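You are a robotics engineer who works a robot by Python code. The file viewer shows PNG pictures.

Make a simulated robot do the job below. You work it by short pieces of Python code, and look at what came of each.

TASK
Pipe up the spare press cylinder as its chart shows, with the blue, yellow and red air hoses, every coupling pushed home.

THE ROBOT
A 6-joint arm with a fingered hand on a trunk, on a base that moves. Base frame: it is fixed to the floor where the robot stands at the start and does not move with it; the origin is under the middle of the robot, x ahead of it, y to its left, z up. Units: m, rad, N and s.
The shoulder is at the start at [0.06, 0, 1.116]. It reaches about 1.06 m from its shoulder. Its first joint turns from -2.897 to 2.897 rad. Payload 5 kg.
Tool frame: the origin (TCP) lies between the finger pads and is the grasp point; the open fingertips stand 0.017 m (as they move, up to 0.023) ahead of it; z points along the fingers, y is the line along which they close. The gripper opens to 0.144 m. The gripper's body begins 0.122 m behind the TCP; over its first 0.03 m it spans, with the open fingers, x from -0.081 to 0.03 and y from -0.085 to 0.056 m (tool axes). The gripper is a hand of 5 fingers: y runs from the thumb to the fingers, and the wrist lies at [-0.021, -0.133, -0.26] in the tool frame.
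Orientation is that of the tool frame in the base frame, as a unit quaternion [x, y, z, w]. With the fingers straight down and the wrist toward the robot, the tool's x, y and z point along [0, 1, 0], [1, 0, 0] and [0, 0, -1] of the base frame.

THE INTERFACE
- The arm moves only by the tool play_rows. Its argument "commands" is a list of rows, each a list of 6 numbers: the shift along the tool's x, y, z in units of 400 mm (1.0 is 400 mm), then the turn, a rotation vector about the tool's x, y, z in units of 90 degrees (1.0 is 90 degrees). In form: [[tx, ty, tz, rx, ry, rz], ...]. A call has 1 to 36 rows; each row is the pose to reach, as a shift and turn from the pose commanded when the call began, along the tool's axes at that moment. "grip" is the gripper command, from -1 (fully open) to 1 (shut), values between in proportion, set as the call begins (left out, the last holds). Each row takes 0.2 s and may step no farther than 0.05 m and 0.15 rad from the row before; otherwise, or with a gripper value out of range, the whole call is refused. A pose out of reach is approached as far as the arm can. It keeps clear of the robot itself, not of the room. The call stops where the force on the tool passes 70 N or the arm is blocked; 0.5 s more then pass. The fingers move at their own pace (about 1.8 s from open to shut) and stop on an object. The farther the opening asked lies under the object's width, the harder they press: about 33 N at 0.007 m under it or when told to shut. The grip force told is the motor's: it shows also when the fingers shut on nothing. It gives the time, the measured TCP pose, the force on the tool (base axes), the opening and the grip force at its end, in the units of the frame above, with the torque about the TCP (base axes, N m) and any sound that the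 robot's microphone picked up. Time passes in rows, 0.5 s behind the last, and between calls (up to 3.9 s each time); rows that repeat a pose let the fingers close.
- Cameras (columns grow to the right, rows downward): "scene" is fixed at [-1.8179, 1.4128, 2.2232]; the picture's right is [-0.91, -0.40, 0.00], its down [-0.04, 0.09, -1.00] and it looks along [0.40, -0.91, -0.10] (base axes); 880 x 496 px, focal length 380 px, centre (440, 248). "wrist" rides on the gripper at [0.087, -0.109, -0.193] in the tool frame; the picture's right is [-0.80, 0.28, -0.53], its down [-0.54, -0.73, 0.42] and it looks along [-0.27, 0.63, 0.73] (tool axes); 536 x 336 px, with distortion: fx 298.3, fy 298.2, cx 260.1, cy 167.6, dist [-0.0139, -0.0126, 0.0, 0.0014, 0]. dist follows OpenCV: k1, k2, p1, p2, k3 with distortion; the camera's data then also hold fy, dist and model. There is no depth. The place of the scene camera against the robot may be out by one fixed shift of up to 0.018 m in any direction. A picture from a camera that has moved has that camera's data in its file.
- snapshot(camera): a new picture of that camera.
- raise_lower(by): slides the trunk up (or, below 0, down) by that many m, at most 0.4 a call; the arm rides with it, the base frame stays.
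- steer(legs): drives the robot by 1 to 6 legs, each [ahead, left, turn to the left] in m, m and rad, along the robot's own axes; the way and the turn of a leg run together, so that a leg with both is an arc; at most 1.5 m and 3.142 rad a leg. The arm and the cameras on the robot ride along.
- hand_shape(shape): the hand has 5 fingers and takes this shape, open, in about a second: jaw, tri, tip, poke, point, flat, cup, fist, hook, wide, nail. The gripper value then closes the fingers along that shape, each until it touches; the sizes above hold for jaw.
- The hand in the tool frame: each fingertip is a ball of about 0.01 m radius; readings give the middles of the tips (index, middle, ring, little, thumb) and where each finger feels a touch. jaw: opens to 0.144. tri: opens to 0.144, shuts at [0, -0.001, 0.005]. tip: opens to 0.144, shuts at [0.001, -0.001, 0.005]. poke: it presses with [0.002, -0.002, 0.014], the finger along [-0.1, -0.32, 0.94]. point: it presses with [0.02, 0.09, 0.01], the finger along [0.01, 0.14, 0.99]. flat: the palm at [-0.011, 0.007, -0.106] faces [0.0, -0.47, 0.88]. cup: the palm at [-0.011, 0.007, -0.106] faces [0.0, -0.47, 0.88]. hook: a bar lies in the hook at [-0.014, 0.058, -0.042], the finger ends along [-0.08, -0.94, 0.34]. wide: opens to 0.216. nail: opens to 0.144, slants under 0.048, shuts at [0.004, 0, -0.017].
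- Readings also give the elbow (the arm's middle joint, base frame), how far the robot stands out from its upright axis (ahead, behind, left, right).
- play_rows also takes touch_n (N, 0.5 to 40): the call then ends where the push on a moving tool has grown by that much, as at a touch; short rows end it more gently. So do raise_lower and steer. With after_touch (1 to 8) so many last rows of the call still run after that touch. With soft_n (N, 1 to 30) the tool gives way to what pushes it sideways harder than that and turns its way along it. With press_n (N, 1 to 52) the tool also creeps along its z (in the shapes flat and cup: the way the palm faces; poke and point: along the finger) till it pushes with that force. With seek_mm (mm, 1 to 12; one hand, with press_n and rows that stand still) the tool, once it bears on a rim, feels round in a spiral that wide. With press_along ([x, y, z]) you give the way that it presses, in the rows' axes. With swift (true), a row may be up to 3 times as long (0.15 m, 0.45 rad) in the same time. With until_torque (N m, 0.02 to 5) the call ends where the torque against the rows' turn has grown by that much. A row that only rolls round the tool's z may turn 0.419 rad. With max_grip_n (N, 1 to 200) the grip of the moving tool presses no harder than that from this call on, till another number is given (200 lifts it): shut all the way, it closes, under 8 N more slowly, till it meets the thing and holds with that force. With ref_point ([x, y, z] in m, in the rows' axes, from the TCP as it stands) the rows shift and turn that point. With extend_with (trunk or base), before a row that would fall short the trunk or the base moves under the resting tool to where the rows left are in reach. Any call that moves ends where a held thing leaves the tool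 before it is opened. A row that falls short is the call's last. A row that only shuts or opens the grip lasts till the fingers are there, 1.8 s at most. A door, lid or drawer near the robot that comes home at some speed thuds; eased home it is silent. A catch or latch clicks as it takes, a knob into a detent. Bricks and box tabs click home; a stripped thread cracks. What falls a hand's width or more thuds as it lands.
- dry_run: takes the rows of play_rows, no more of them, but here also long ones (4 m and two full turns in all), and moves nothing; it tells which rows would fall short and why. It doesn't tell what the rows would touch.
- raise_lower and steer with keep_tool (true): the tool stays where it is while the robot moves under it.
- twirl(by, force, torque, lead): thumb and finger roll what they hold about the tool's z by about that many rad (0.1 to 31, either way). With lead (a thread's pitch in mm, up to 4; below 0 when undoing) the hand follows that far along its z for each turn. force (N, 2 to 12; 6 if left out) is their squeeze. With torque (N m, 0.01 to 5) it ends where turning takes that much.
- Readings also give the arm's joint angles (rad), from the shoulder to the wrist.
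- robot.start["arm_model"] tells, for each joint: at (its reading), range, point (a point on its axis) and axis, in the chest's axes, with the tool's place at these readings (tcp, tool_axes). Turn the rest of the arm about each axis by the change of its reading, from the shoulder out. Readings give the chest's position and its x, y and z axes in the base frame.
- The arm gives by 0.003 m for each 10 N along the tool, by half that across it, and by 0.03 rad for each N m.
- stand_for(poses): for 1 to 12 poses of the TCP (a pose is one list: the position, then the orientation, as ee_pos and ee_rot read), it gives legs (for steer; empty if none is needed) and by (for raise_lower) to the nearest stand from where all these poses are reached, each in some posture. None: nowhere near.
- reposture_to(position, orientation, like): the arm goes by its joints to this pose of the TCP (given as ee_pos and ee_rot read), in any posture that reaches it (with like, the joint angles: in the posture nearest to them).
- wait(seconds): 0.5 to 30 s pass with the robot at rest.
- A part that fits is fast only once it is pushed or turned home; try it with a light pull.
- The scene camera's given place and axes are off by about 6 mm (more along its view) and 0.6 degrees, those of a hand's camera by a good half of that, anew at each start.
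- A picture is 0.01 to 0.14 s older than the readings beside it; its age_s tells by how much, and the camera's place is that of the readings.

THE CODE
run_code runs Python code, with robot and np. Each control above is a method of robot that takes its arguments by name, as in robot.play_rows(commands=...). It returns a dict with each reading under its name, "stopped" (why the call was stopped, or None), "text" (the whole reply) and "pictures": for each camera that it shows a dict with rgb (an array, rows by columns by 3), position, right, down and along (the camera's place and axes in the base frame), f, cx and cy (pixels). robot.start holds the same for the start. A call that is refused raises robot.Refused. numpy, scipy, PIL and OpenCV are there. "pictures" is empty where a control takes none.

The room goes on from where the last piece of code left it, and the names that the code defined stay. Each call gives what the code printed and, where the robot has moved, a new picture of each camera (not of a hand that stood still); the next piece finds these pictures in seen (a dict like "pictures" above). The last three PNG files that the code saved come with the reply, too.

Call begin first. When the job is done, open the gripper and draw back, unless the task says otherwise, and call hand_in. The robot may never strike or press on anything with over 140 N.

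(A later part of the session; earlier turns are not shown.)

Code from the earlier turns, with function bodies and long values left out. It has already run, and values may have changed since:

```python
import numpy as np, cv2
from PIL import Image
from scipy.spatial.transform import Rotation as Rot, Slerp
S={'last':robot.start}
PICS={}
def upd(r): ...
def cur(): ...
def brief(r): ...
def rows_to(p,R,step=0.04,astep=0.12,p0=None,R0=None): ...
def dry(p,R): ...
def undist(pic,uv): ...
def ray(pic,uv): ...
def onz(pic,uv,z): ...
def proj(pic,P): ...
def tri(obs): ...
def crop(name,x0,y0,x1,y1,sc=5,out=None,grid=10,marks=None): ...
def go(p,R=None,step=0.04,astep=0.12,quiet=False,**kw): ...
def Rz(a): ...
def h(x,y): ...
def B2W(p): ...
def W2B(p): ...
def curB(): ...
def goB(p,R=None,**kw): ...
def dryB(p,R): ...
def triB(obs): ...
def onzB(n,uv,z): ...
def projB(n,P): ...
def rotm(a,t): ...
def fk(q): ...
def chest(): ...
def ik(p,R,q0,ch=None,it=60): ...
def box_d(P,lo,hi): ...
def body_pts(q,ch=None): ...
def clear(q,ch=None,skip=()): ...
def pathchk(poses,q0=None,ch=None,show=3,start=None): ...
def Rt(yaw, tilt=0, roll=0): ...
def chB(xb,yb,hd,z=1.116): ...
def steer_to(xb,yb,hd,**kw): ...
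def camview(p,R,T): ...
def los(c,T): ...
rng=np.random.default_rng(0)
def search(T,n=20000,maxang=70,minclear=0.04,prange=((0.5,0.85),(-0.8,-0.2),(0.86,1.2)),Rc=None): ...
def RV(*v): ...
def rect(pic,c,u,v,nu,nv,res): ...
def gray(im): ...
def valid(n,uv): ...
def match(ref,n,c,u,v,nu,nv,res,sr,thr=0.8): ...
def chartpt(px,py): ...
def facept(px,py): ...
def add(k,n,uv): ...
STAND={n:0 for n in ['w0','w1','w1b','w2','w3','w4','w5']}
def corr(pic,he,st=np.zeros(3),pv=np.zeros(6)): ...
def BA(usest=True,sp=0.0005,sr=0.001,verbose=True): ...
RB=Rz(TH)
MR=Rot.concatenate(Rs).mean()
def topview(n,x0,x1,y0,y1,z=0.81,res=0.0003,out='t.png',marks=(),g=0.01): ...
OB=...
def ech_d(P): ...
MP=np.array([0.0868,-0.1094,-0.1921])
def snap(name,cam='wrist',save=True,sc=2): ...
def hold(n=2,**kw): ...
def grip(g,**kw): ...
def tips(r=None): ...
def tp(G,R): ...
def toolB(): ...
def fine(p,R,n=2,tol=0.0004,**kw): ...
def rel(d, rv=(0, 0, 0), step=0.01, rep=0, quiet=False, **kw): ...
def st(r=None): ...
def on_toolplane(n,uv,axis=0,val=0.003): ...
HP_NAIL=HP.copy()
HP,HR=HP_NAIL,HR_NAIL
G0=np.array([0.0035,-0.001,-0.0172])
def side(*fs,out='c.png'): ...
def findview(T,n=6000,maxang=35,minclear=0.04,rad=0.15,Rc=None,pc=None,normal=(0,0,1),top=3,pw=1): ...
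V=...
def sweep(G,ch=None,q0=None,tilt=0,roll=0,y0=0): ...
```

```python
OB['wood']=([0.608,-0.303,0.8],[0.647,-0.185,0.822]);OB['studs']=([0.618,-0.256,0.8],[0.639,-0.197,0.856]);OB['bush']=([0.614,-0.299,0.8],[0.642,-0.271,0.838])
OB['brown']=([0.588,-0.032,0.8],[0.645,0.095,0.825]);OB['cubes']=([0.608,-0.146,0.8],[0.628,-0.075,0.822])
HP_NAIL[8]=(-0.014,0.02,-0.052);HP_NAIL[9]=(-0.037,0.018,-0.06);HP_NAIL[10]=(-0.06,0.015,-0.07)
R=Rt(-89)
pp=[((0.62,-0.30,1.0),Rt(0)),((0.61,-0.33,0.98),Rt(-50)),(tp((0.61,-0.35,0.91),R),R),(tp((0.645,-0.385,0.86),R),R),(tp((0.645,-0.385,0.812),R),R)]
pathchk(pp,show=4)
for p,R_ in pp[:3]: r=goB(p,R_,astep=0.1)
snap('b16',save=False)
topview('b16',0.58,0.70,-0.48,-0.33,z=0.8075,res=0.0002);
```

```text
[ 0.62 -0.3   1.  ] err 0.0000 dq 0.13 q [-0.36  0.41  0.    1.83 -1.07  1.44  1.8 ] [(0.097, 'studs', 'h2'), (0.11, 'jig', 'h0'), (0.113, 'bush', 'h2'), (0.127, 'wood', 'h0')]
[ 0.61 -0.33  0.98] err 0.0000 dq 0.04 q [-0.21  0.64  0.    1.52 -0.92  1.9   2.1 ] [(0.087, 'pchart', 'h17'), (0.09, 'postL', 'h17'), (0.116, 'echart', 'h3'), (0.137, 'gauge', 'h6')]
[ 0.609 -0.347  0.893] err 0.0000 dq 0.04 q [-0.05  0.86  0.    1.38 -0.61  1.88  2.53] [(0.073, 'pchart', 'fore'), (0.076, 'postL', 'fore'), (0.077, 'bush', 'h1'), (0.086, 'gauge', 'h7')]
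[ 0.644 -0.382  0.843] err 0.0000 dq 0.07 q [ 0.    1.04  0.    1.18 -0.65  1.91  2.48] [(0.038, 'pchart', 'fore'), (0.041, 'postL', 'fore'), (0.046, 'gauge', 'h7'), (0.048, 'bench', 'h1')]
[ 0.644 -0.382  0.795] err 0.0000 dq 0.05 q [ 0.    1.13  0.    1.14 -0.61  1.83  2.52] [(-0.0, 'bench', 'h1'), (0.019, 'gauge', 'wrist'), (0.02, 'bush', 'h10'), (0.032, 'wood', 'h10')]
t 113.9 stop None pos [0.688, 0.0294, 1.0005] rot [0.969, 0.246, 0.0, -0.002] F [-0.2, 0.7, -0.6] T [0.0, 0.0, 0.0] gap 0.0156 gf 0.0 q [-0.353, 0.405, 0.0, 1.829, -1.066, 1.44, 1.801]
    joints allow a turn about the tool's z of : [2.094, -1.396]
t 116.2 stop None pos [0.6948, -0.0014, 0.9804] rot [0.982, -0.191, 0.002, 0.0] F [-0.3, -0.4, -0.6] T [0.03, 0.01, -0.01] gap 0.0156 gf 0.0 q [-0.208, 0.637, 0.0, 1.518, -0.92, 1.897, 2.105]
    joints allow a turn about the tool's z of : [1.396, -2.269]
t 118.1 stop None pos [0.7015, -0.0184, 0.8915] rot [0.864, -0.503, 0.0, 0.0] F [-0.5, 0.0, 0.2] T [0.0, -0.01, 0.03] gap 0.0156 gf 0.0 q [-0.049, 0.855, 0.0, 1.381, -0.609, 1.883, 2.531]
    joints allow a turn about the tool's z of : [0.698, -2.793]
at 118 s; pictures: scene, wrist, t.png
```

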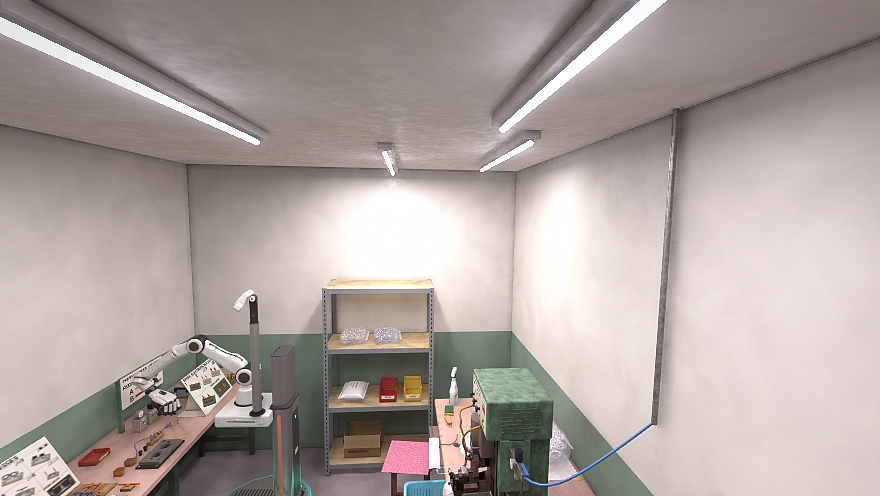

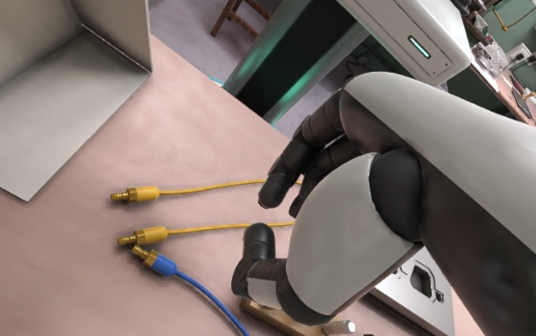

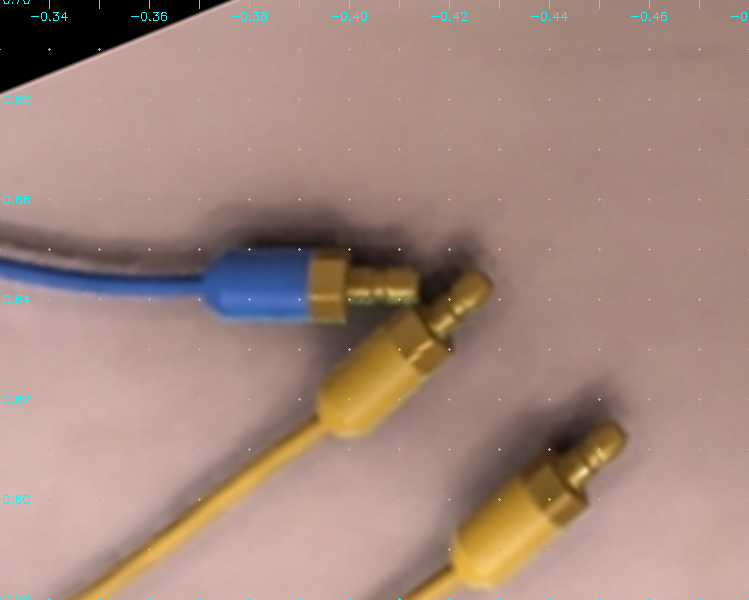

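```python
R=Rt(-90,13);Gp=np.array([0.6428,-0.3815,0])
pathchk([(tp(Gp+[0,0,0.84],R),R),(tp(Gp+[0,0,0.812],R),R)],show=5)
tips(grip(0.68))
r=goB(tp(Gp+[0,0,0.845],R),R,step=0.02,astep=0.06);fine(tp(Gp+[0,0,0.832],R),R,n=2)
r=rel((0,0,-0.024),step=0.003,touch_n=2.5);tips();p,R_=toolB();print(p+R_.apply(G0))
snap('b17',save=False);crop('b17',190,150,330,300,6)
```

```text
[ 0.642 -0.382  0.822] err 0.0000 dq 0.06 q [-0.08  1.09  0.    1.17 -0.75  1.87  2.72] [(0.025, 'bush', 'h10'), (0.028, 'bench', 'h1'), (0.037, 'gauge', 'wrist'), (0.04, 'wood', 'h10'), (0.041, 'pchart', 'fore')]
[ 0.642 -0.382  0.794] err 0.0000 dq 0.03 q [-0.08  1.14  0.    1.15 -0.73  1.84  2.74] [(-0.001, 'bush', 'h10'), (-0.0, 'bench', 'h1'), (0.013, 'wood', 'h10'), (0.016, 'gauge', 'wrist'), (0.029, 'studs', 'h11')]
gap 0.0198 gf 0.0 index [ 0.0042  0.0224 -0.0143] thumb [ 0.0028 -0.0232 -0.0161] mid [ 0.0035 -0.0004 -0.0152] {}
t 120.1 stop None pos [0.7454, -0.0308, 0.8281] rot [0.852, -0.511, 0.097, 0.061] F [0.8, 0.1, 0.0] T [0.03, 0.01, -0.03] gap 0.02 gf 0.0 q [-0.08, 1.084, 0.0, 1.164, -0.763, 1.899, 2.709]
    joints allow a turn about the tool's z of : [0.349, -3.142]
fine err mm [ 1.2 -0.2  1.9] deg [ 0.16  0.15 -0.2 ]
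t 124.2 stop: stopped in row 8: the force on the tool changed by as much as was asked; the commanded pose now lies on the row's line, as far along as the tool got | G [ 0.6449 -0.3802  0.8125] F [-0.2 -0.7  0.4] T [0.03 0.01 0.  ] gap 0.0221 gf 0.1
    touch : [None, None, None, None, [-0.002, -0.014, -0.0057]]
    stopped in row 8 : the force on the tool changed by as much as was asked; the commanded pose now lies on the row's line, as far along as the tool got
gap 0.0221 gf 0.1 index [ 0.0046  0.0227 -0.0157] thumb [ 0.0029 -0.0232 -0.0175] mid [ 0.0037 -0.0002 -0.0166] {'touch': [None, None, None, None, [-0.002, -0.014, -0.0057]]}
[ 0.6452 -0.3795  0.8123]
at 124 s; pictures: scene, wrist, b17_c.png
```

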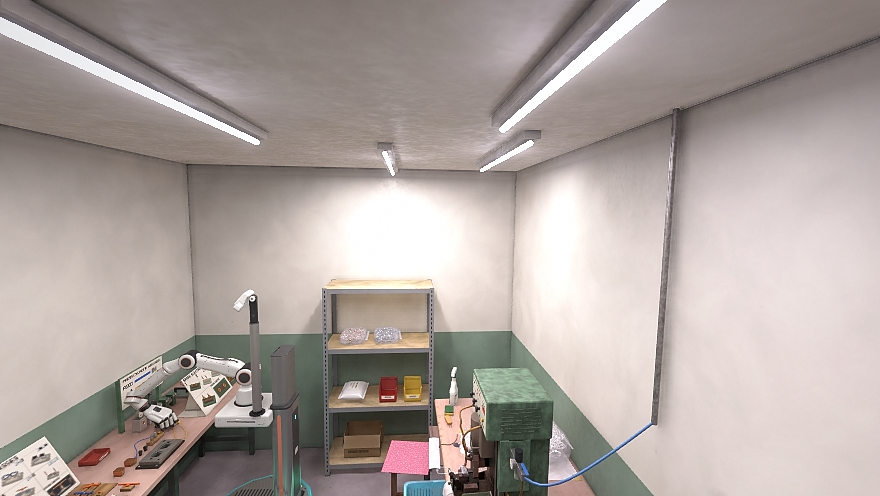

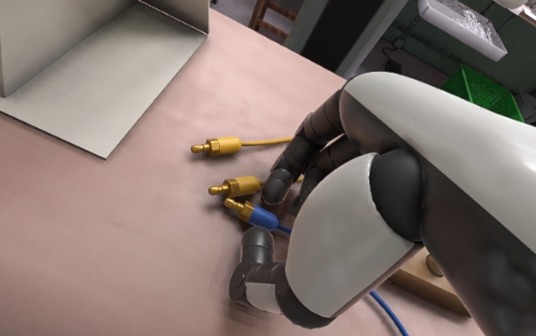

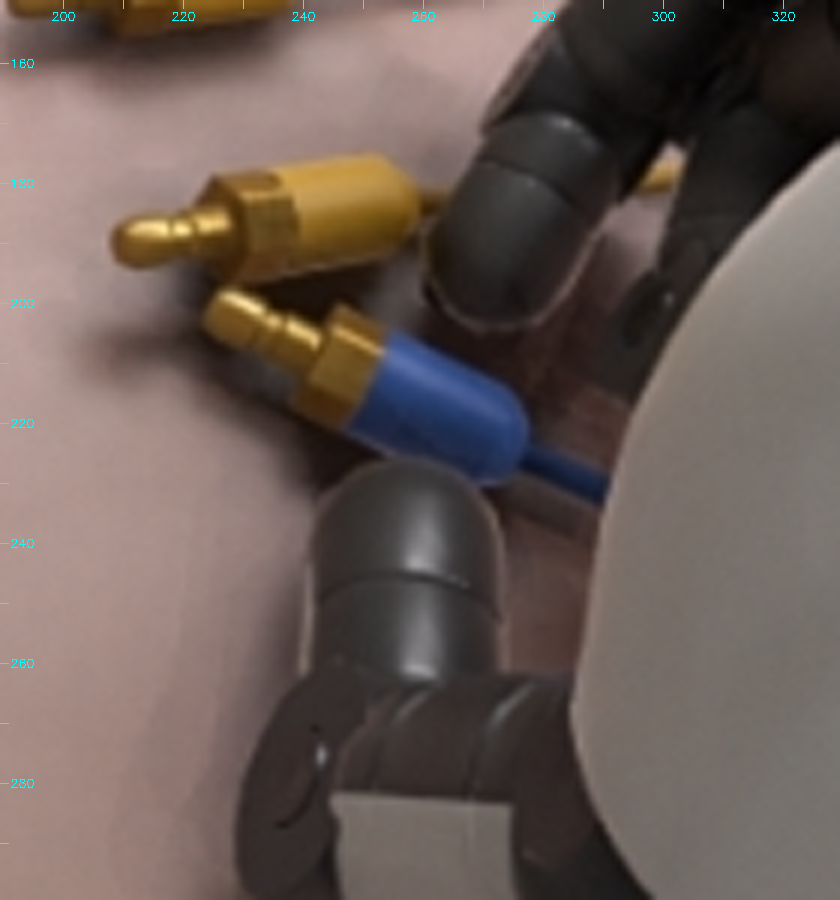

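```python
r=rel((-0.002,-0.002,0.001),rep=1)
r=hold(4,press_n=3,press_along=list(curB()[1].inv().apply([0,0,-1])));st(r)
r=hold(8,press_n=3,press_along=list(curB()[1].inv().apply([0,0,-1])),grip=1.0,max_grip_n=5);st(r);tips()
snap('b18',save=False);crop('b18',190,150,330,300,5,out='a.png')
r=rel((0.002,0,0.014),step=0.004,rep=1);tips()
snap('b19',save=False);crop('b19',190,150,330,300,5,out='b.png');side('a.png','b.png')
```

```text
t 125.0 stop: None | G [ 0.6427 -0.3829  0.812 ] F [ 0.1  0.  -0.3] T [0.06 0.03 0.01] gap 0.0236 gf 0.0
t 126.0 stop: None | G [ 0.6443 -0.384   0.8117] F [-0.4  0.5  2.1] T [-0.01  0.04 -0.02] gap 0.0236 gf 0.0
    mean force : [0.28, 0.45, 2.33]
    touch : [[-0.0035, 0.015, -0.007], None, None, None, [-0.002, -0.0144, -0.0075]]
t 128.1 stop: None | G [ 0.6444 -0.3844  0.8114] F [ 0.4 -0.2  2.5] T [ 0.05 -0.03 -0.01] gap 0.0084 gf 5.0
    mean force : [-0.05, 0.04, 2.82]
    touch : [[0.0042, 0.0043, -0.0127], None, None, None, [0.0009, -0.0078, -0.0124]]
gap 0.0084 gf 5.0 index [ 0.0048  0.0135 -0.016 ] thumb [ 0.0037 -0.0164 -0.0188] mid [ 0.0043 -0.0015 -0.0174] {'touch': [[0.0042, 0.0043, -0.0127], None, None, None, [0.0009, -0.0078, -0.0124]]}
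t 129.5 stop: None | G [ 0.6452 -0.3818  0.8248] F [-0.8  0.1 -0.3] T [ 0.    0.01 -0.01] gap 0.0075 gf 3.1
    touch : [[0.0045, 0.0048, -0.0123], None, None, None, [0.0016, -0.0079, -0.0149]]
gap 0.0075 gf 3.1 index [ 0.0047  0.0128 -0.0152] thumb [ 0.0037 -0.0164 -0.0188] mid [ 0.0042 -0.0018 -0.017 ] {'touch': [[0.0045, 0.0048, -0.0123], None, None, None, [0.0016, -0.0079, -0.0149]]}
at 130 s; pictures: scene, wrist, c.png
```

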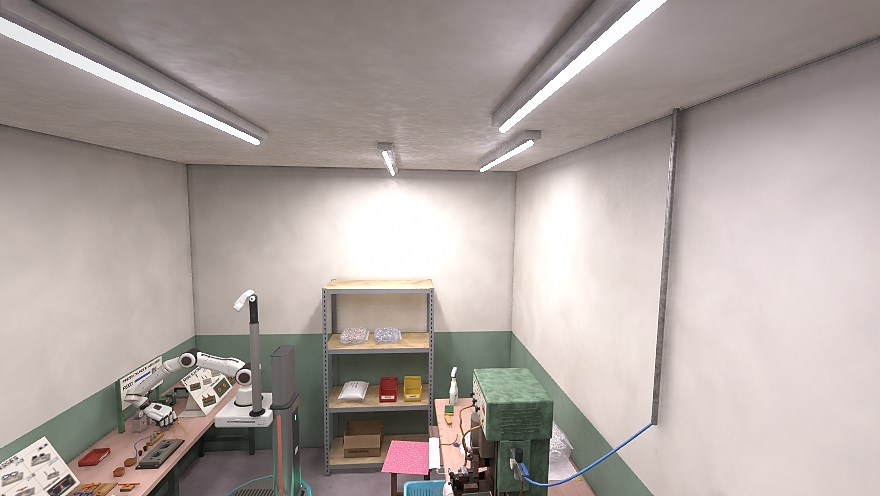

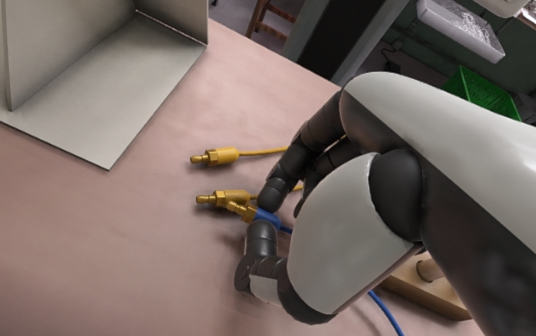

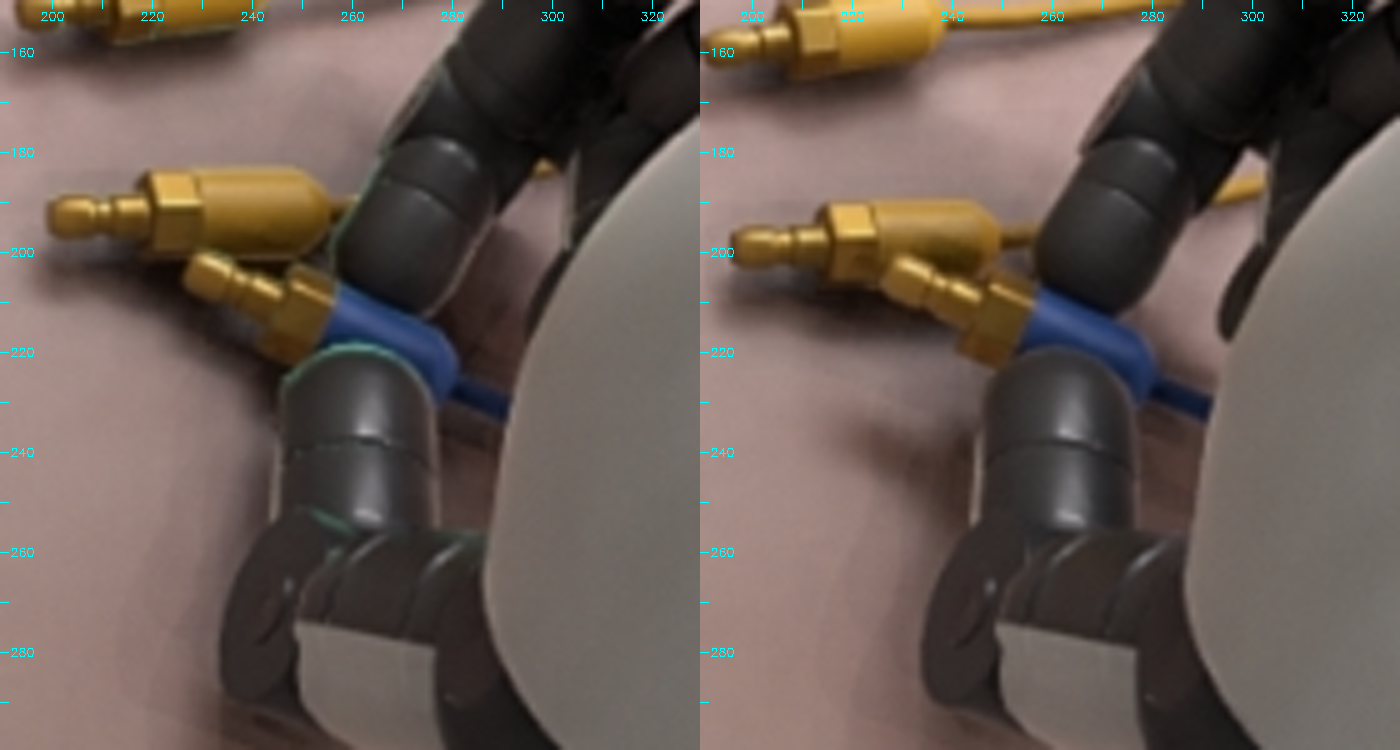

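```python
r=hold(5,grip=1.0,max_grip_n=15);st(r);tips()
snap('b20',save=False);crop('b20',210,170,310,260,7,out='a.png')
r=hold(5,grip=1.0,max_grip_n=30);st(r);tips()
snap('b21',save=False);crop('b21',210,170,310,260,7,out='b.png');side('a.png','b.png')
```

```text
t 130.6 stop: None | G [ 0.6452 -0.3818  0.8248] F [-0.6 -0.1  0.5] T [ 0.01  0.03 -0.05] gap 0.0067 gf 6.2
    mean force : [-0.11, -0.01, -0.24]
    touch : [[0.0046, 0.0055, -0.0131], None, None, None, [0.0027, -0.0081, -0.0147]]
gap 0.0067 gf 6.2 index [ 0.0045  0.012  -0.0166] thumb [ 0.0031 -0.016  -0.0175] mid [ 0.0038 -0.002  -0.0171] {'touch': [[0.0046, 0.0055, -0.0131], None, None, None, [0.0027, -0.0081, -0.0147]]}
t 131.7 stop: None | G [ 0.6452 -0.3818  0.8248] F [0.5 0.2 0.4] T [-0.01  0.   -0.03] gap 0.0055 gf 13.2
    mean force : [0.08, -0.1, 0.07]
    touch : [[0.0038, 0.0057, -0.0142], None, None, None, [0.003, -0.0068, -0.0147]]
gap 0.0055 gf 13.2 index [ 0.0045  0.012  -0.0166] thumb [ 0.0034 -0.0154 -0.0184] mid [ 0.0039 -0.0017 -0.0175] {'touch': [[0.0038, 0.0057, -0.0142], None, None, None, [0.003, -0.0068, -0.0147]]}
at 132 s; pictures: scene, wrist, c.png
```

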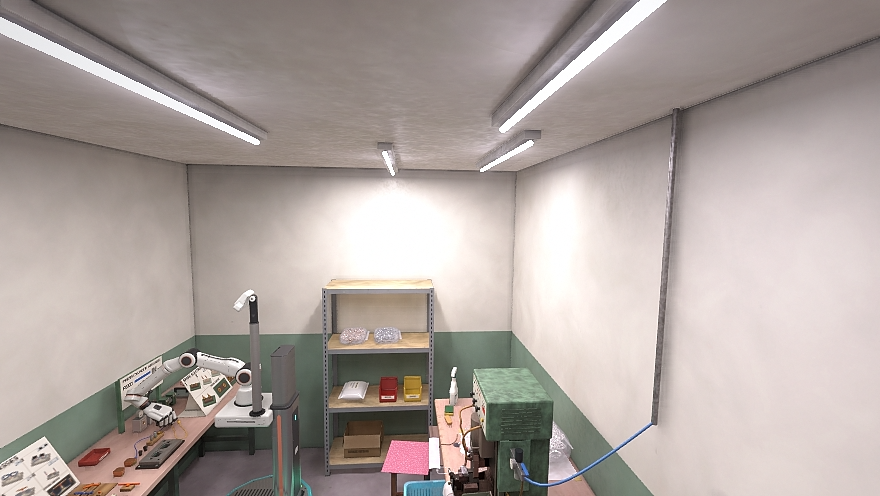

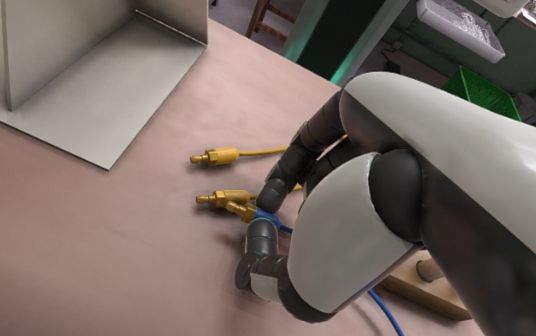

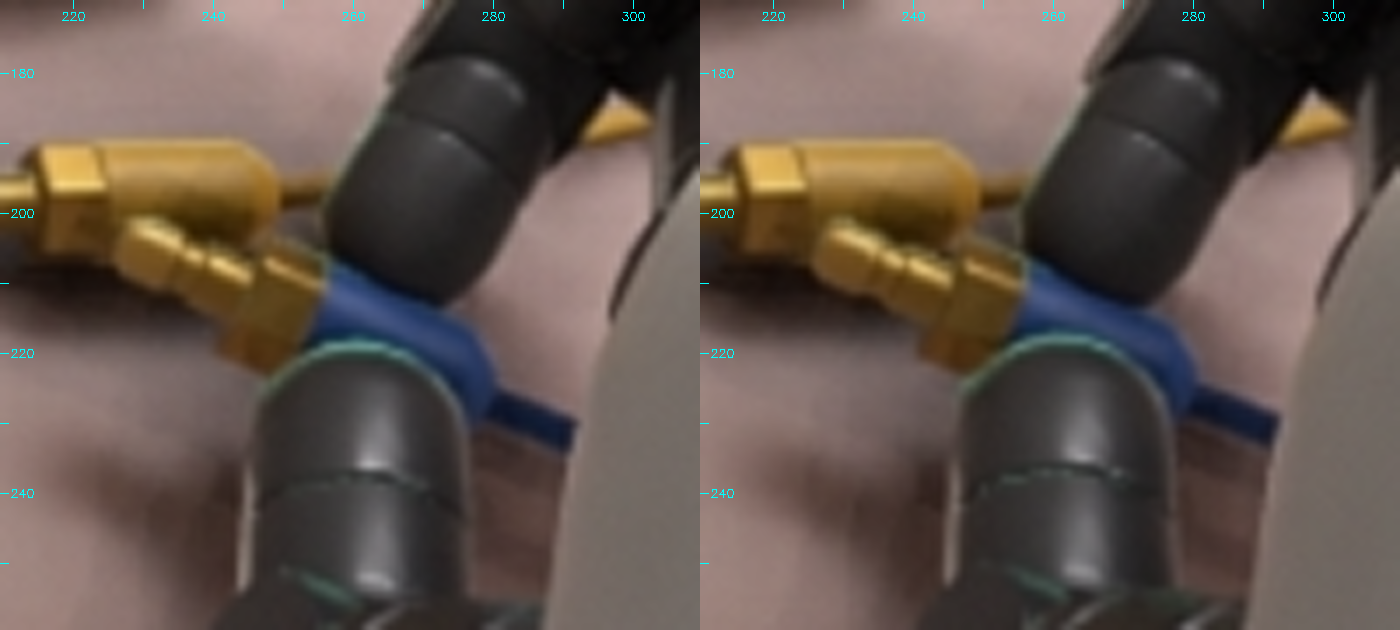

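```python
def GP(G,R): return (tp(G,R),R)
def goG(G,R,**kw):
    kw.setdefault('quiet',True);r=goB(tp(G,R),R,**kw);st(r);return r
pp=[GP((0.655,-0.38,0.89),Rt(-80,13)),GP((0.70,-0.35,0.96),Rt(-40,13)),GP((0.77,-0.31,1.03),Rt(-10,13))]
pathchk(pp,show=3)
for p,R in pp:
    r=goB(p,R,step=0.015,astep=0.06,quiet=True);st(r)
    if r['stopped']:break
snap('b22');snap('s5','scene',save=False);crop('s5',90,380,190,480,8)
```

```text
[ 0.654 -0.381  0.872] err 0.0000 dq 0.05 q [-0.11  0.99  0.    1.22 -0.86  1.92  2.58] [(0.032, 'bush', 'h10'), (0.034, 'bench', 'h1'), (0.04, 'feed', 'h7')]
[ 0.7   -0.351  0.942] err 0.0000 dq 0.03 q [-0.25  0.78  0.    1.4  -1.06  1.7   2.25] [(0.038, 'pchart', 'h17'), (0.04, 'gauge', 'h7'), (0.042, 'postL', 'h17')]
[ 0.77  -0.311  1.012] err 0.0000 dq 0.04 q [-0.3   0.68  0.    1.38 -1.15  1.52  1.92] [(0.045, 'pchart', 'h16'), (0.049, 'postL', 'h16'), (0.051, 'gauge', 'h1')]
t 133.2 stop: None | G [ 0.6553 -0.3819  0.8891] F [0.4 0.1 0.4] T [ 0.01  0.04 -0.01] gap 0.0047 gf 13.3
    touch : [[0.0036, 0.0052, -0.0141], None, None, None, [0.0033, -0.0072, -0.0153]]
t 136.1 stop: None | G [ 0.6988 -0.3488  0.9594] F [ 0.1 -0.4  1.1] T [ 0.02 -0.    0.  ] gap 0.0044 gf 14.1
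    touch : [[0.0035, 0.0055, -0.0144], None, None, None, [0.0029, -0.0069, -0.0146]]
t 138.3 stop: None | G [ 0.7696 -0.3102  1.03  ] F [ 0.3 -0.1  0.5] T [ 0.02  0.04 -0.01] gap 0.0051 gf 13.7
    touch : [[0.0047, 0.0049, -0.0143], None, None, None, [0.0031, -0.007, -0.0152]]
at 139 s; pictures: scene, wrist, b22.png, s5_c.png
```

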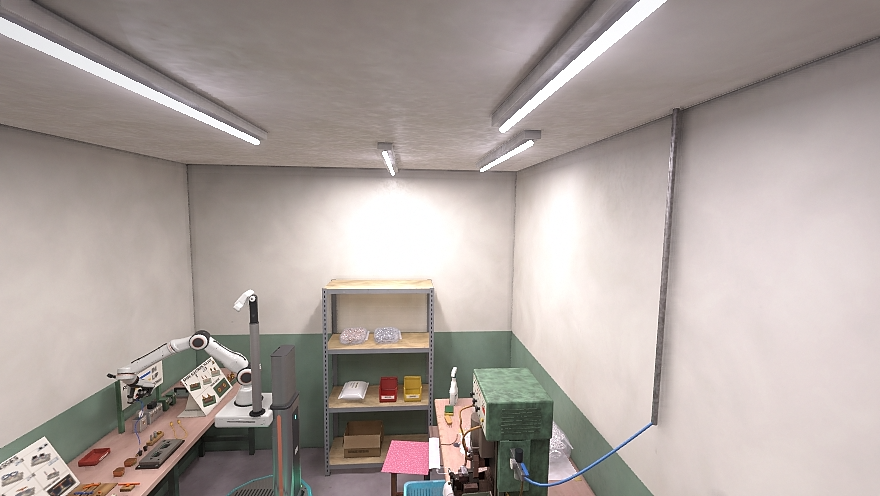

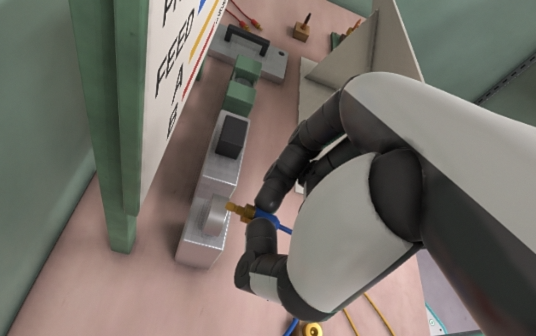

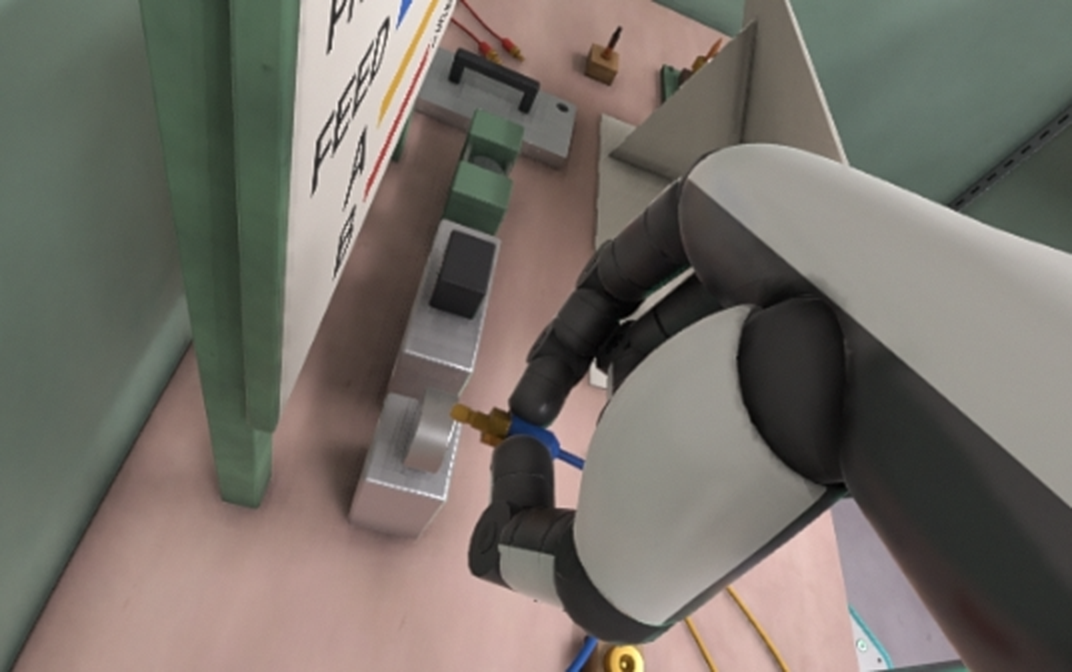

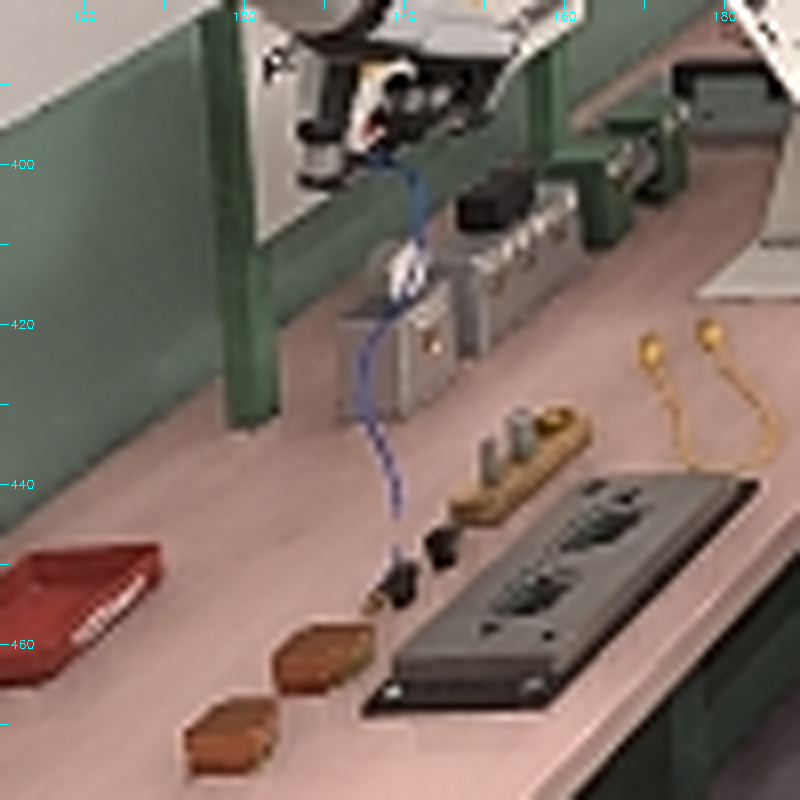

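```python
pp=[GP((0.80,-0.27,1.10),Rt(-10,13))]
pathchk(pp,show=3)
r=goG((0.80,-0.27,1.10),Rt(-10,13),step=0.012)
snap('s6','scene',save=False);crop('s6',90,380,190,480,6,out='a.png')
r=goG((0.80,-0.28,1.14),Rt(-10,13),step=0.012)
snap('s7','scene',save=False);crop('s7',90,380,190,480,6,out='b.png');side('a.png','b.png')
```

```text
[ 0.8   -0.271  1.082] err 0.0000 dq 0.08 q [-0.34  0.74  0.    1.1  -1.22  1.77  1.71] [(0.06, 'pchart', 'h2'), (0.063, 'postL', 'h2'), (0.078, 'wall', 'h17')]
t 141.0 stop: None | G [ 0.7995 -0.2703  1.1004] F [-0.1 -0.4  1.3] T [-0.02  0.   -0.01] gap 0.0051 gf 13.4
    touch : [[0.0053, 0.0047, -0.0131], None, None, None, [0.0033, -0.0065, -0.0152]]
t 142.4 stop: None | G [ 0.8008 -0.2804  1.1413] F [0.1 0.  0. ] T [-0.02  0.01  0.02] gap 0.0051 gf 13.5
    touch : [[0.0048, 0.005, -0.0141], None, None, None, [0.0028, -0.0072, -0.0153]]
at 143 s; pictures: scene, wrist, c.png
```

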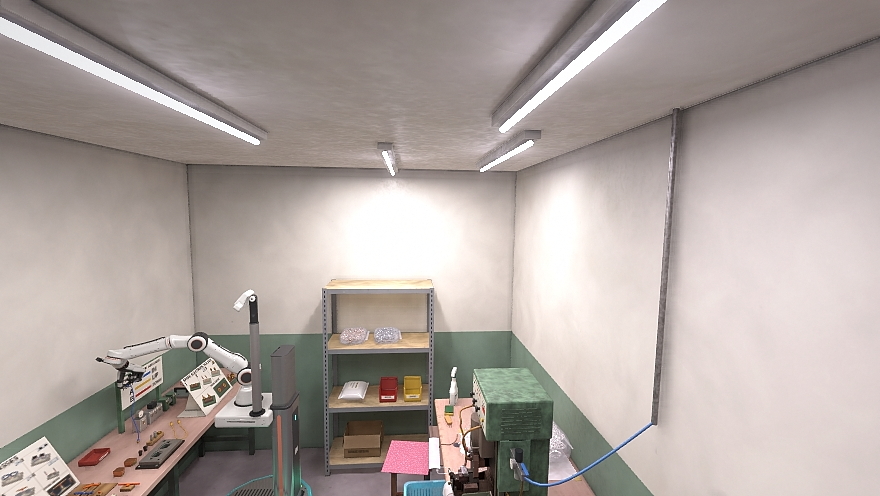

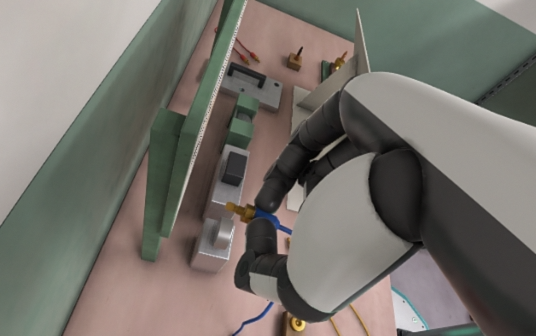

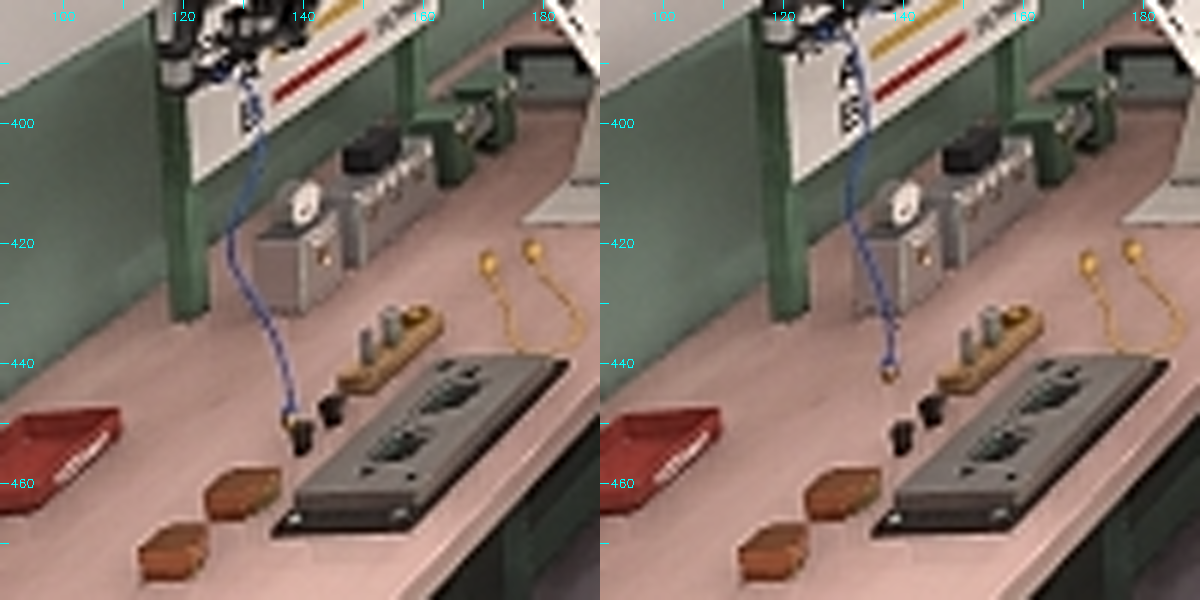

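```python
R=Rt(-20,13)
gs=[((0.80,-0.26,1.19),R),((0.815,-0.13,1.19),R),((0.815,-0.18,1.13),R),((0.785,-0.28,1.06),R),((0.74,-0.38,0.97),R),((0.715,-0.43,0.89),R)]
pathchk([GP(*g) for g in gs],show=3)
for g in gs[:2]: r=goG(*g,step=0.015)
r=hold(5)
snap('s6','scene',save=False);crop('s6',90,380,190,480,6,out='a.png')
r=goG(*gs[2],step=0.012)
snap('s7','scene',save=False);crop('s7',90,380,190,480,6,out='b.png');side('a.png','b.png')
```

```text
[ 0.8   -0.261  1.172] err 0.0000 dq 0.25 q [-0.35  0.86  0.    0.68 -1.49  2.3   1.38] [(0.06, 'wall', 'h17'), (0.064, 'pchart', 'h2'), (0.067, 'postL', 'h2')]
[ 0.815 -0.131  1.172] err 0.0755 dq 0.22 q [-0.51  1.13  0.    0.3  -1.7   2.58  1.19] [(0.055, 'wall', 'h17'), (0.081, 'pchart', 'h2'), (0.085, 'postL', 'h2')]
[ 0.815 -0.181  1.112] err 0.0648 dq 0.13 q [-0.45  1.21  0.    0.21 -1.73  2.62  1.14] [(0.047, 'wall', 'h17'), (0.095, 'pchart', 'h3'), (0.099, 'postL', 'h3')]
[ 0.785 -0.281  1.042] err 0.0000 dq 0.35 q [-0.33  0.81  0.    1.1  -1.21  1.84  1.83] [(0.05, 'wall', 'h17'), (0.077, 'pchart', 'h2'), (0.08, 'postL', 'h2')]
[ 0.74  -0.381  0.952] err 0.0000 dq 0.07 q [-0.2   0.72  0.    1.48 -1.12  1.44  2.1 ] [(0.03, 'gauge', 'h1'), (0.032, 'pchart', 'h16'), (0.036, 'postL', 'h16')]
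[ 0.715 -0.431  0.872] err 0.0000 dq 0.06 q [-0.12  0.78  0.    1.61 -1.14  1.22  2.27] [(0.024, 'gauge', 'h6'), (0.034, 'feed', 'h6'), (0.034, 'pchart', 'h17')]
t 145.2 stop: None | G [ 0.7998 -0.2613  1.1903] F [-0.1 -0.5 -0.6] T [ 0.04 -0.03 -0.06] gap 0.0043 gf 18.6
    touch : [[0.005, 0.0053, -0.015], None, None, None, [0.0059, -0.0073, -0.0136]]
t 147.3 stop: None | G [ 0.8055 -0.206   1.1882] F [ 0.1  0.8 -0.4] T [ 0.   -0.01  0.01] gap 0.0041 gf 13.8
    touch : [[0.005, 0.0055, -0.0133], None, None, None, [0.0038, -0.0063, -0.0135]]
    out of reach, approached as far as the arm can : row 4 (row 4: the arm is stretched; short by 0.005 m and 0.0 rad)
t 150.7 stop: None | G [ 0.8145 -0.1814  1.1304] F [ 0.   0.1 -0.2] T [0.01 0.02 0.03] gap 0.004 gf 13.7
    touch : [[0.0055, 0.0045, -0.0121], None, None, None, [0.0042, -0.0063, -0.0128]]
at 151 s; pictures: scene, wrist, c.png
```

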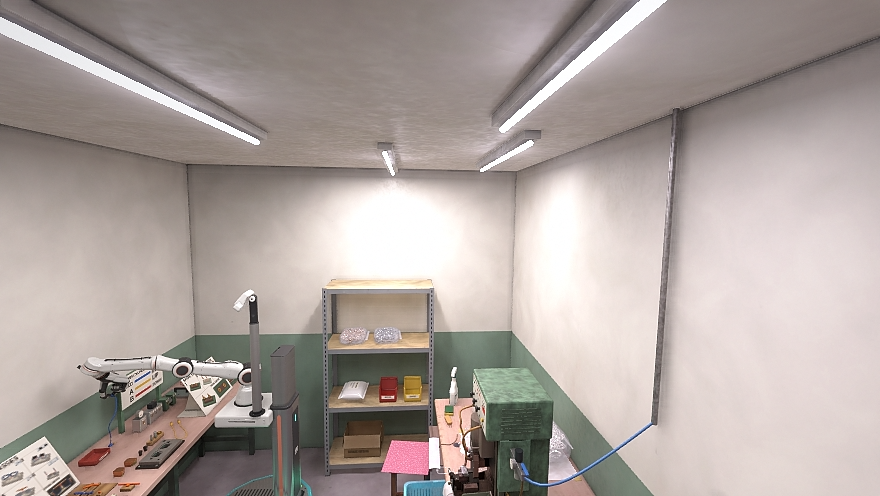

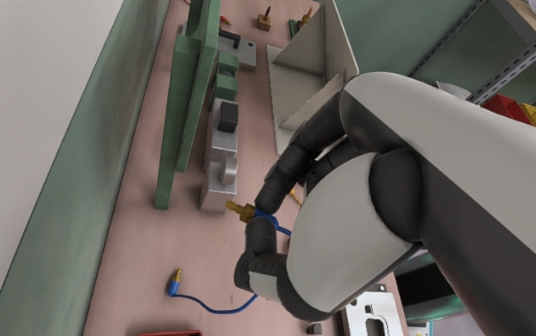

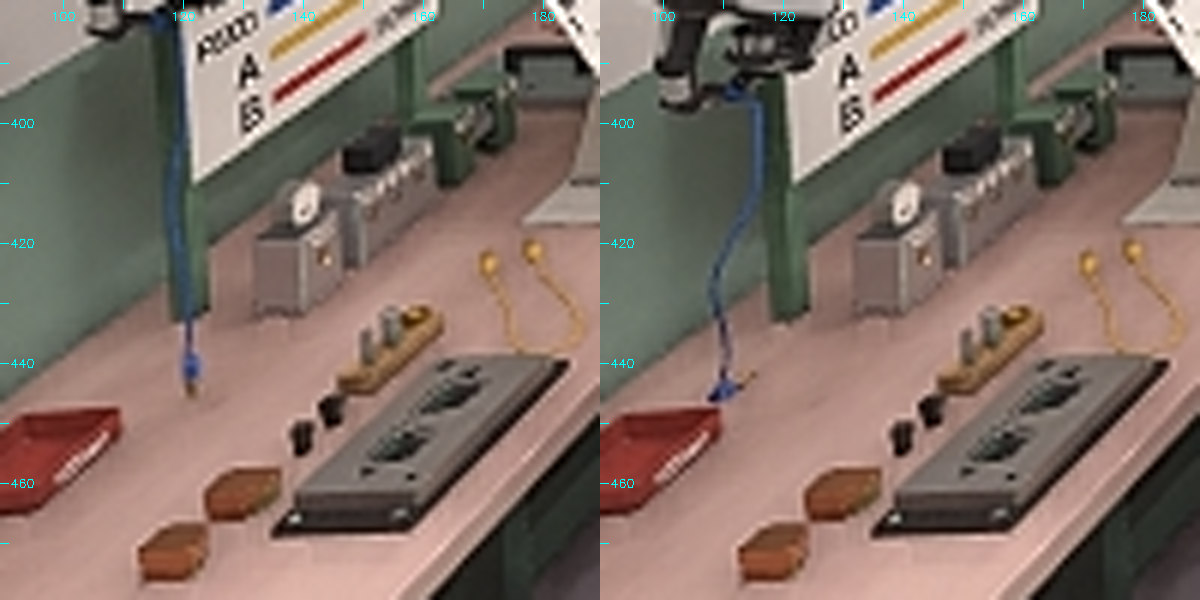

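```python
def chk(gs,minc=0.008,skip=(),verbose=True,ch=None,q0=None,start=None):
    q=np.array(q0 if q0 is not None else S['last']['joint angles']);p0,R0=start or curB();ok=True
    for G,R in gs:
        p=tp(G,R);best={};emax=0;dqm=0;q4=9;q6=9
        n=max(2,int(np.linalg.norm(p-p0)/0.015),int((R0.inv()*R).magnitude()/0.05))
        for t in np.linspace(0,1,n+1)[1:]:
            qn,e=ik(B2W(p0+(p-p0)*t),RB*R0*Rot.from_rotvec((R0.inv()*R).as_rotvec()*t),q,ch);emax=max(emax,e);dqm=max(dqm,np.abs(qn-q).max());q=qn;q4=min(q4,q[3]);q6=min(q6,abs(q[5]))
            for d,k,nm in clear(q,ch,skip):
                if k not in best or d<best[k][0]:best[k]=(d,k,nm)
        b=sorted(best.values());good=emax<1e-3 and b[0][0]>=minc and dqm<0.3;ok&=good
        if verbose or not good: print('ok ' if good else 'BAD',np.round(G,3),'err %.4f dq %.2f q4min %.2f q6min %.2f'%(emax,dqm,q4,q6),q.round(2),b[:3])
        p0,R0=p,R
    return ok
def run(gs,minc=0.008,skip=(),step=0.015,astep=0.06,**kw):
    assert chk(gs,minc,skip),'path not clear'
    for G,R in gs:
        r=goG(G,R,step=step,astep=astep,**kw)
        assert not r['stopped'] and not any('out of reach' in k for k in r),'stopped'
    return r
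run([((0.76,-0.25,1.07),Rt(-20,13)),((0.72,-0.35,0.99),Rt(-20,13))])
snap('s6','scene',save=False);crop('s6',90,380,190,480,6,out='a.png')
run([((0.71,-0.43,0.90),Rt(-10,13))])
snap('s7','scene',save=False);crop('s7',90,380,190,480,6,out='b.png');side('a.png','b.png');snap('b23')
```

```text
ok  [ 0.76 -0.25  1.07] err 0.0000 dq 0.27 q4min 0.58 q6min 1.87 [-0.39  0.75  0.    1.16 -1.21  1.87  1.87] [(0.055, 'wall', 'h17'), (0.092, 'pchart', 'h3'), (0.097, 'postL', 'h3')]
ok  [ 0.72 -0.35  0.99] err 0.0000 dq 0.06 q4min 1.22 q6min 1.49 [-0.26  0.65  0.    1.54 -1.12  1.49  2.11] [(0.058, 'gauge', 'h1'), (0.065, 'pchart', 'h16'), (0.069, 'postL', 'h16')]
t 156.9 stop: None | G [ 0.7597 -0.2484  1.0707] F [-0.6  0.1 -0.1] T [ 0.02 -0.03  0.01] gap 0.0045 gf 13.4
    touch : [[0.0025, 0.0037, -0.0117], None, None, None, [0.0026, -0.0086, -0.0131]]
t 160.0 stop: None | G [ 0.7229 -0.3512  0.9898] F [-0.4  0.3 -0.3] T [-0.04 -0.01  0.  ] gap 0.0044 gf 13.3
    touch : [[0.0034, 0.0048, -0.0114], None, None, None, [0.003, -0.0077, -0.0124]]
ok  [ 0.71 -0.43  0.9 ] err 0.0000 dq 0.06 q4min 1.56 q6min 1.07 [-0.12  0.7   0.    1.73 -1.2   1.07  2.26] [(0.043, 'gauge', 'h6'), (0.049, 'feed', 'h5'), (0.05, 'valve', 'h1')]
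t 162.3 stop: None | G [ 0.7092 -0.4298  0.9022] F [ 0.2 -0.2  0.3] T [0.02 0.01 0.  ] gap 0.0044 gf 13.6
    touch : [[0.0037, 0.0055, -0.0118], None, None, None, [0.0037, -0.008, -0.0123]]
at 162 s; pictures: scene, wrist, c.png, b23.png
```

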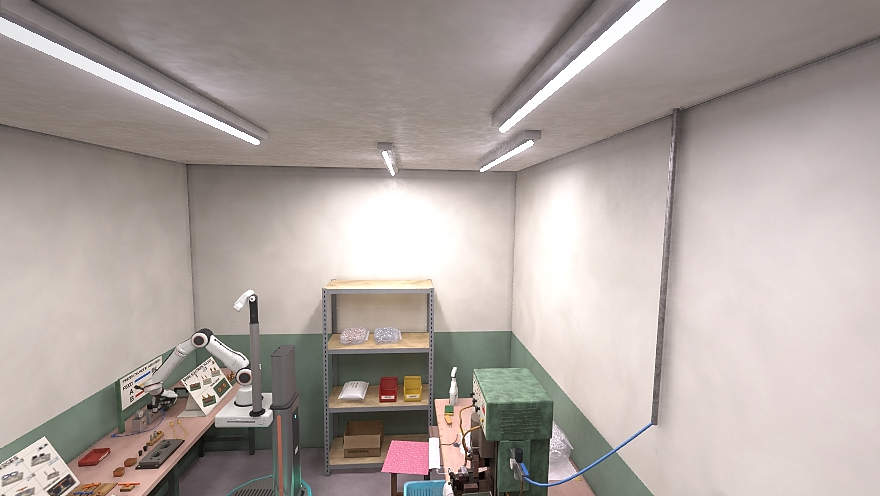

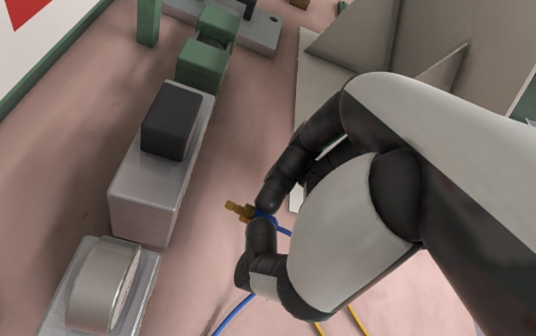

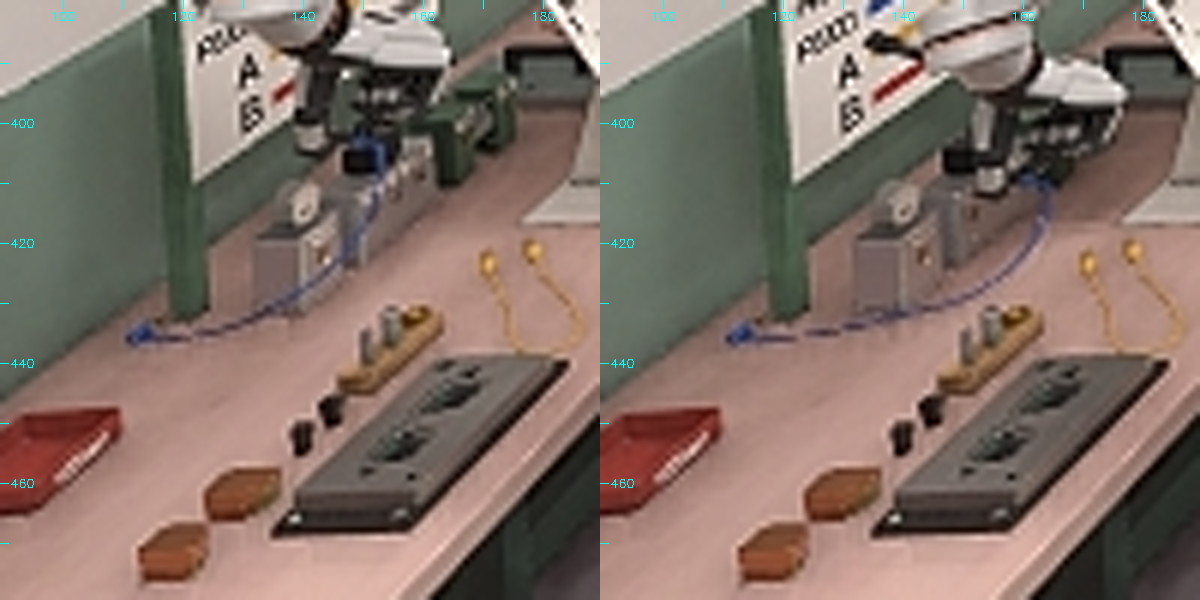

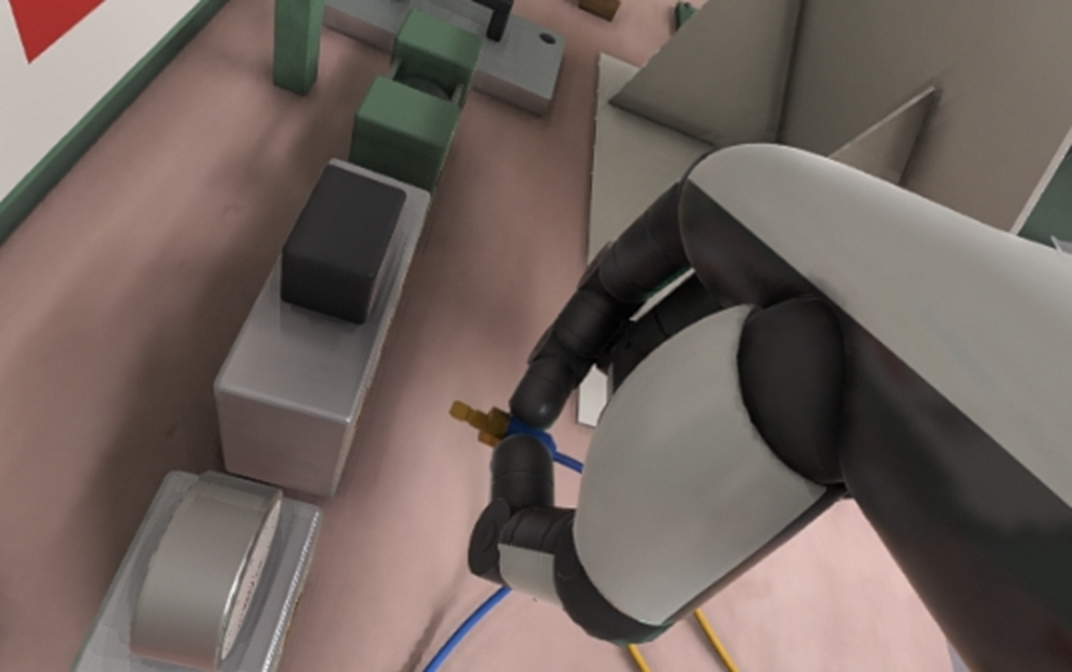

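```python
newn=['b0','b1','b2','b4','b7','b8','b11','b12','b13','b14','b15','b16','b17','b22','b23']
for n in newn: STAND[n]=2
ims=[]
for n in ['w3','w4','w5','w6','w7']+newn:
    im,_=rect(n,(0.754,-0.186,0.8005),(0,-1,0),(-1,0,0),200,120,0.0003);im=im.copy();cv2.drawMarker(im,(100,60),(0,255,0),0,6);cv2.putText(im,n,(5,15),0,0.5,(0,255,255),1);ims.append(im)
A=np.vstack([np.hstack(ims[i:i+5]) for i in range(0,20,5)])
ims=[]
for n in ['w3','w4','w5','w2','w7']+newn:
    im,_=rect(n,(0.652,-0.502,0.803),(0,-1,0),(-1,0,0),200,120,0.0003);im=im.copy();cv2.drawMarker(im,(100,60),(0,255,0),0,6);cv2.putText(im,n,(5,15),0,0.5,(0,255,255),1);ims.append(im)
Bq=np.vstack([np.hstack(ims[i:i+5]) for i in range(0,20,5)])
Image.fromarray(np.vstack([A,Bq])).save('r.png')
def projT(n,P):
    p,R=PICS[n]['tool'];return projB(n,p+R.apply(np.array(P,float).reshape(-1,3)))
for n,f in [('tip13','a.png'),('nail13','b.png')]:
    t=np.array(PICS[n]['tips']);m=projT(n,t[[0,4]]);print(m);crop(n,225,170,305,270,8,out=f,marks=m)
side('a.png','b.png')
```

```text
[[256.3089 211.7477]
 [245.0302 248.1373]]
[[269.1337 199.9509]
 [257.4533 239.3465]]
at 162 s; pictures: r.png, c.png
```

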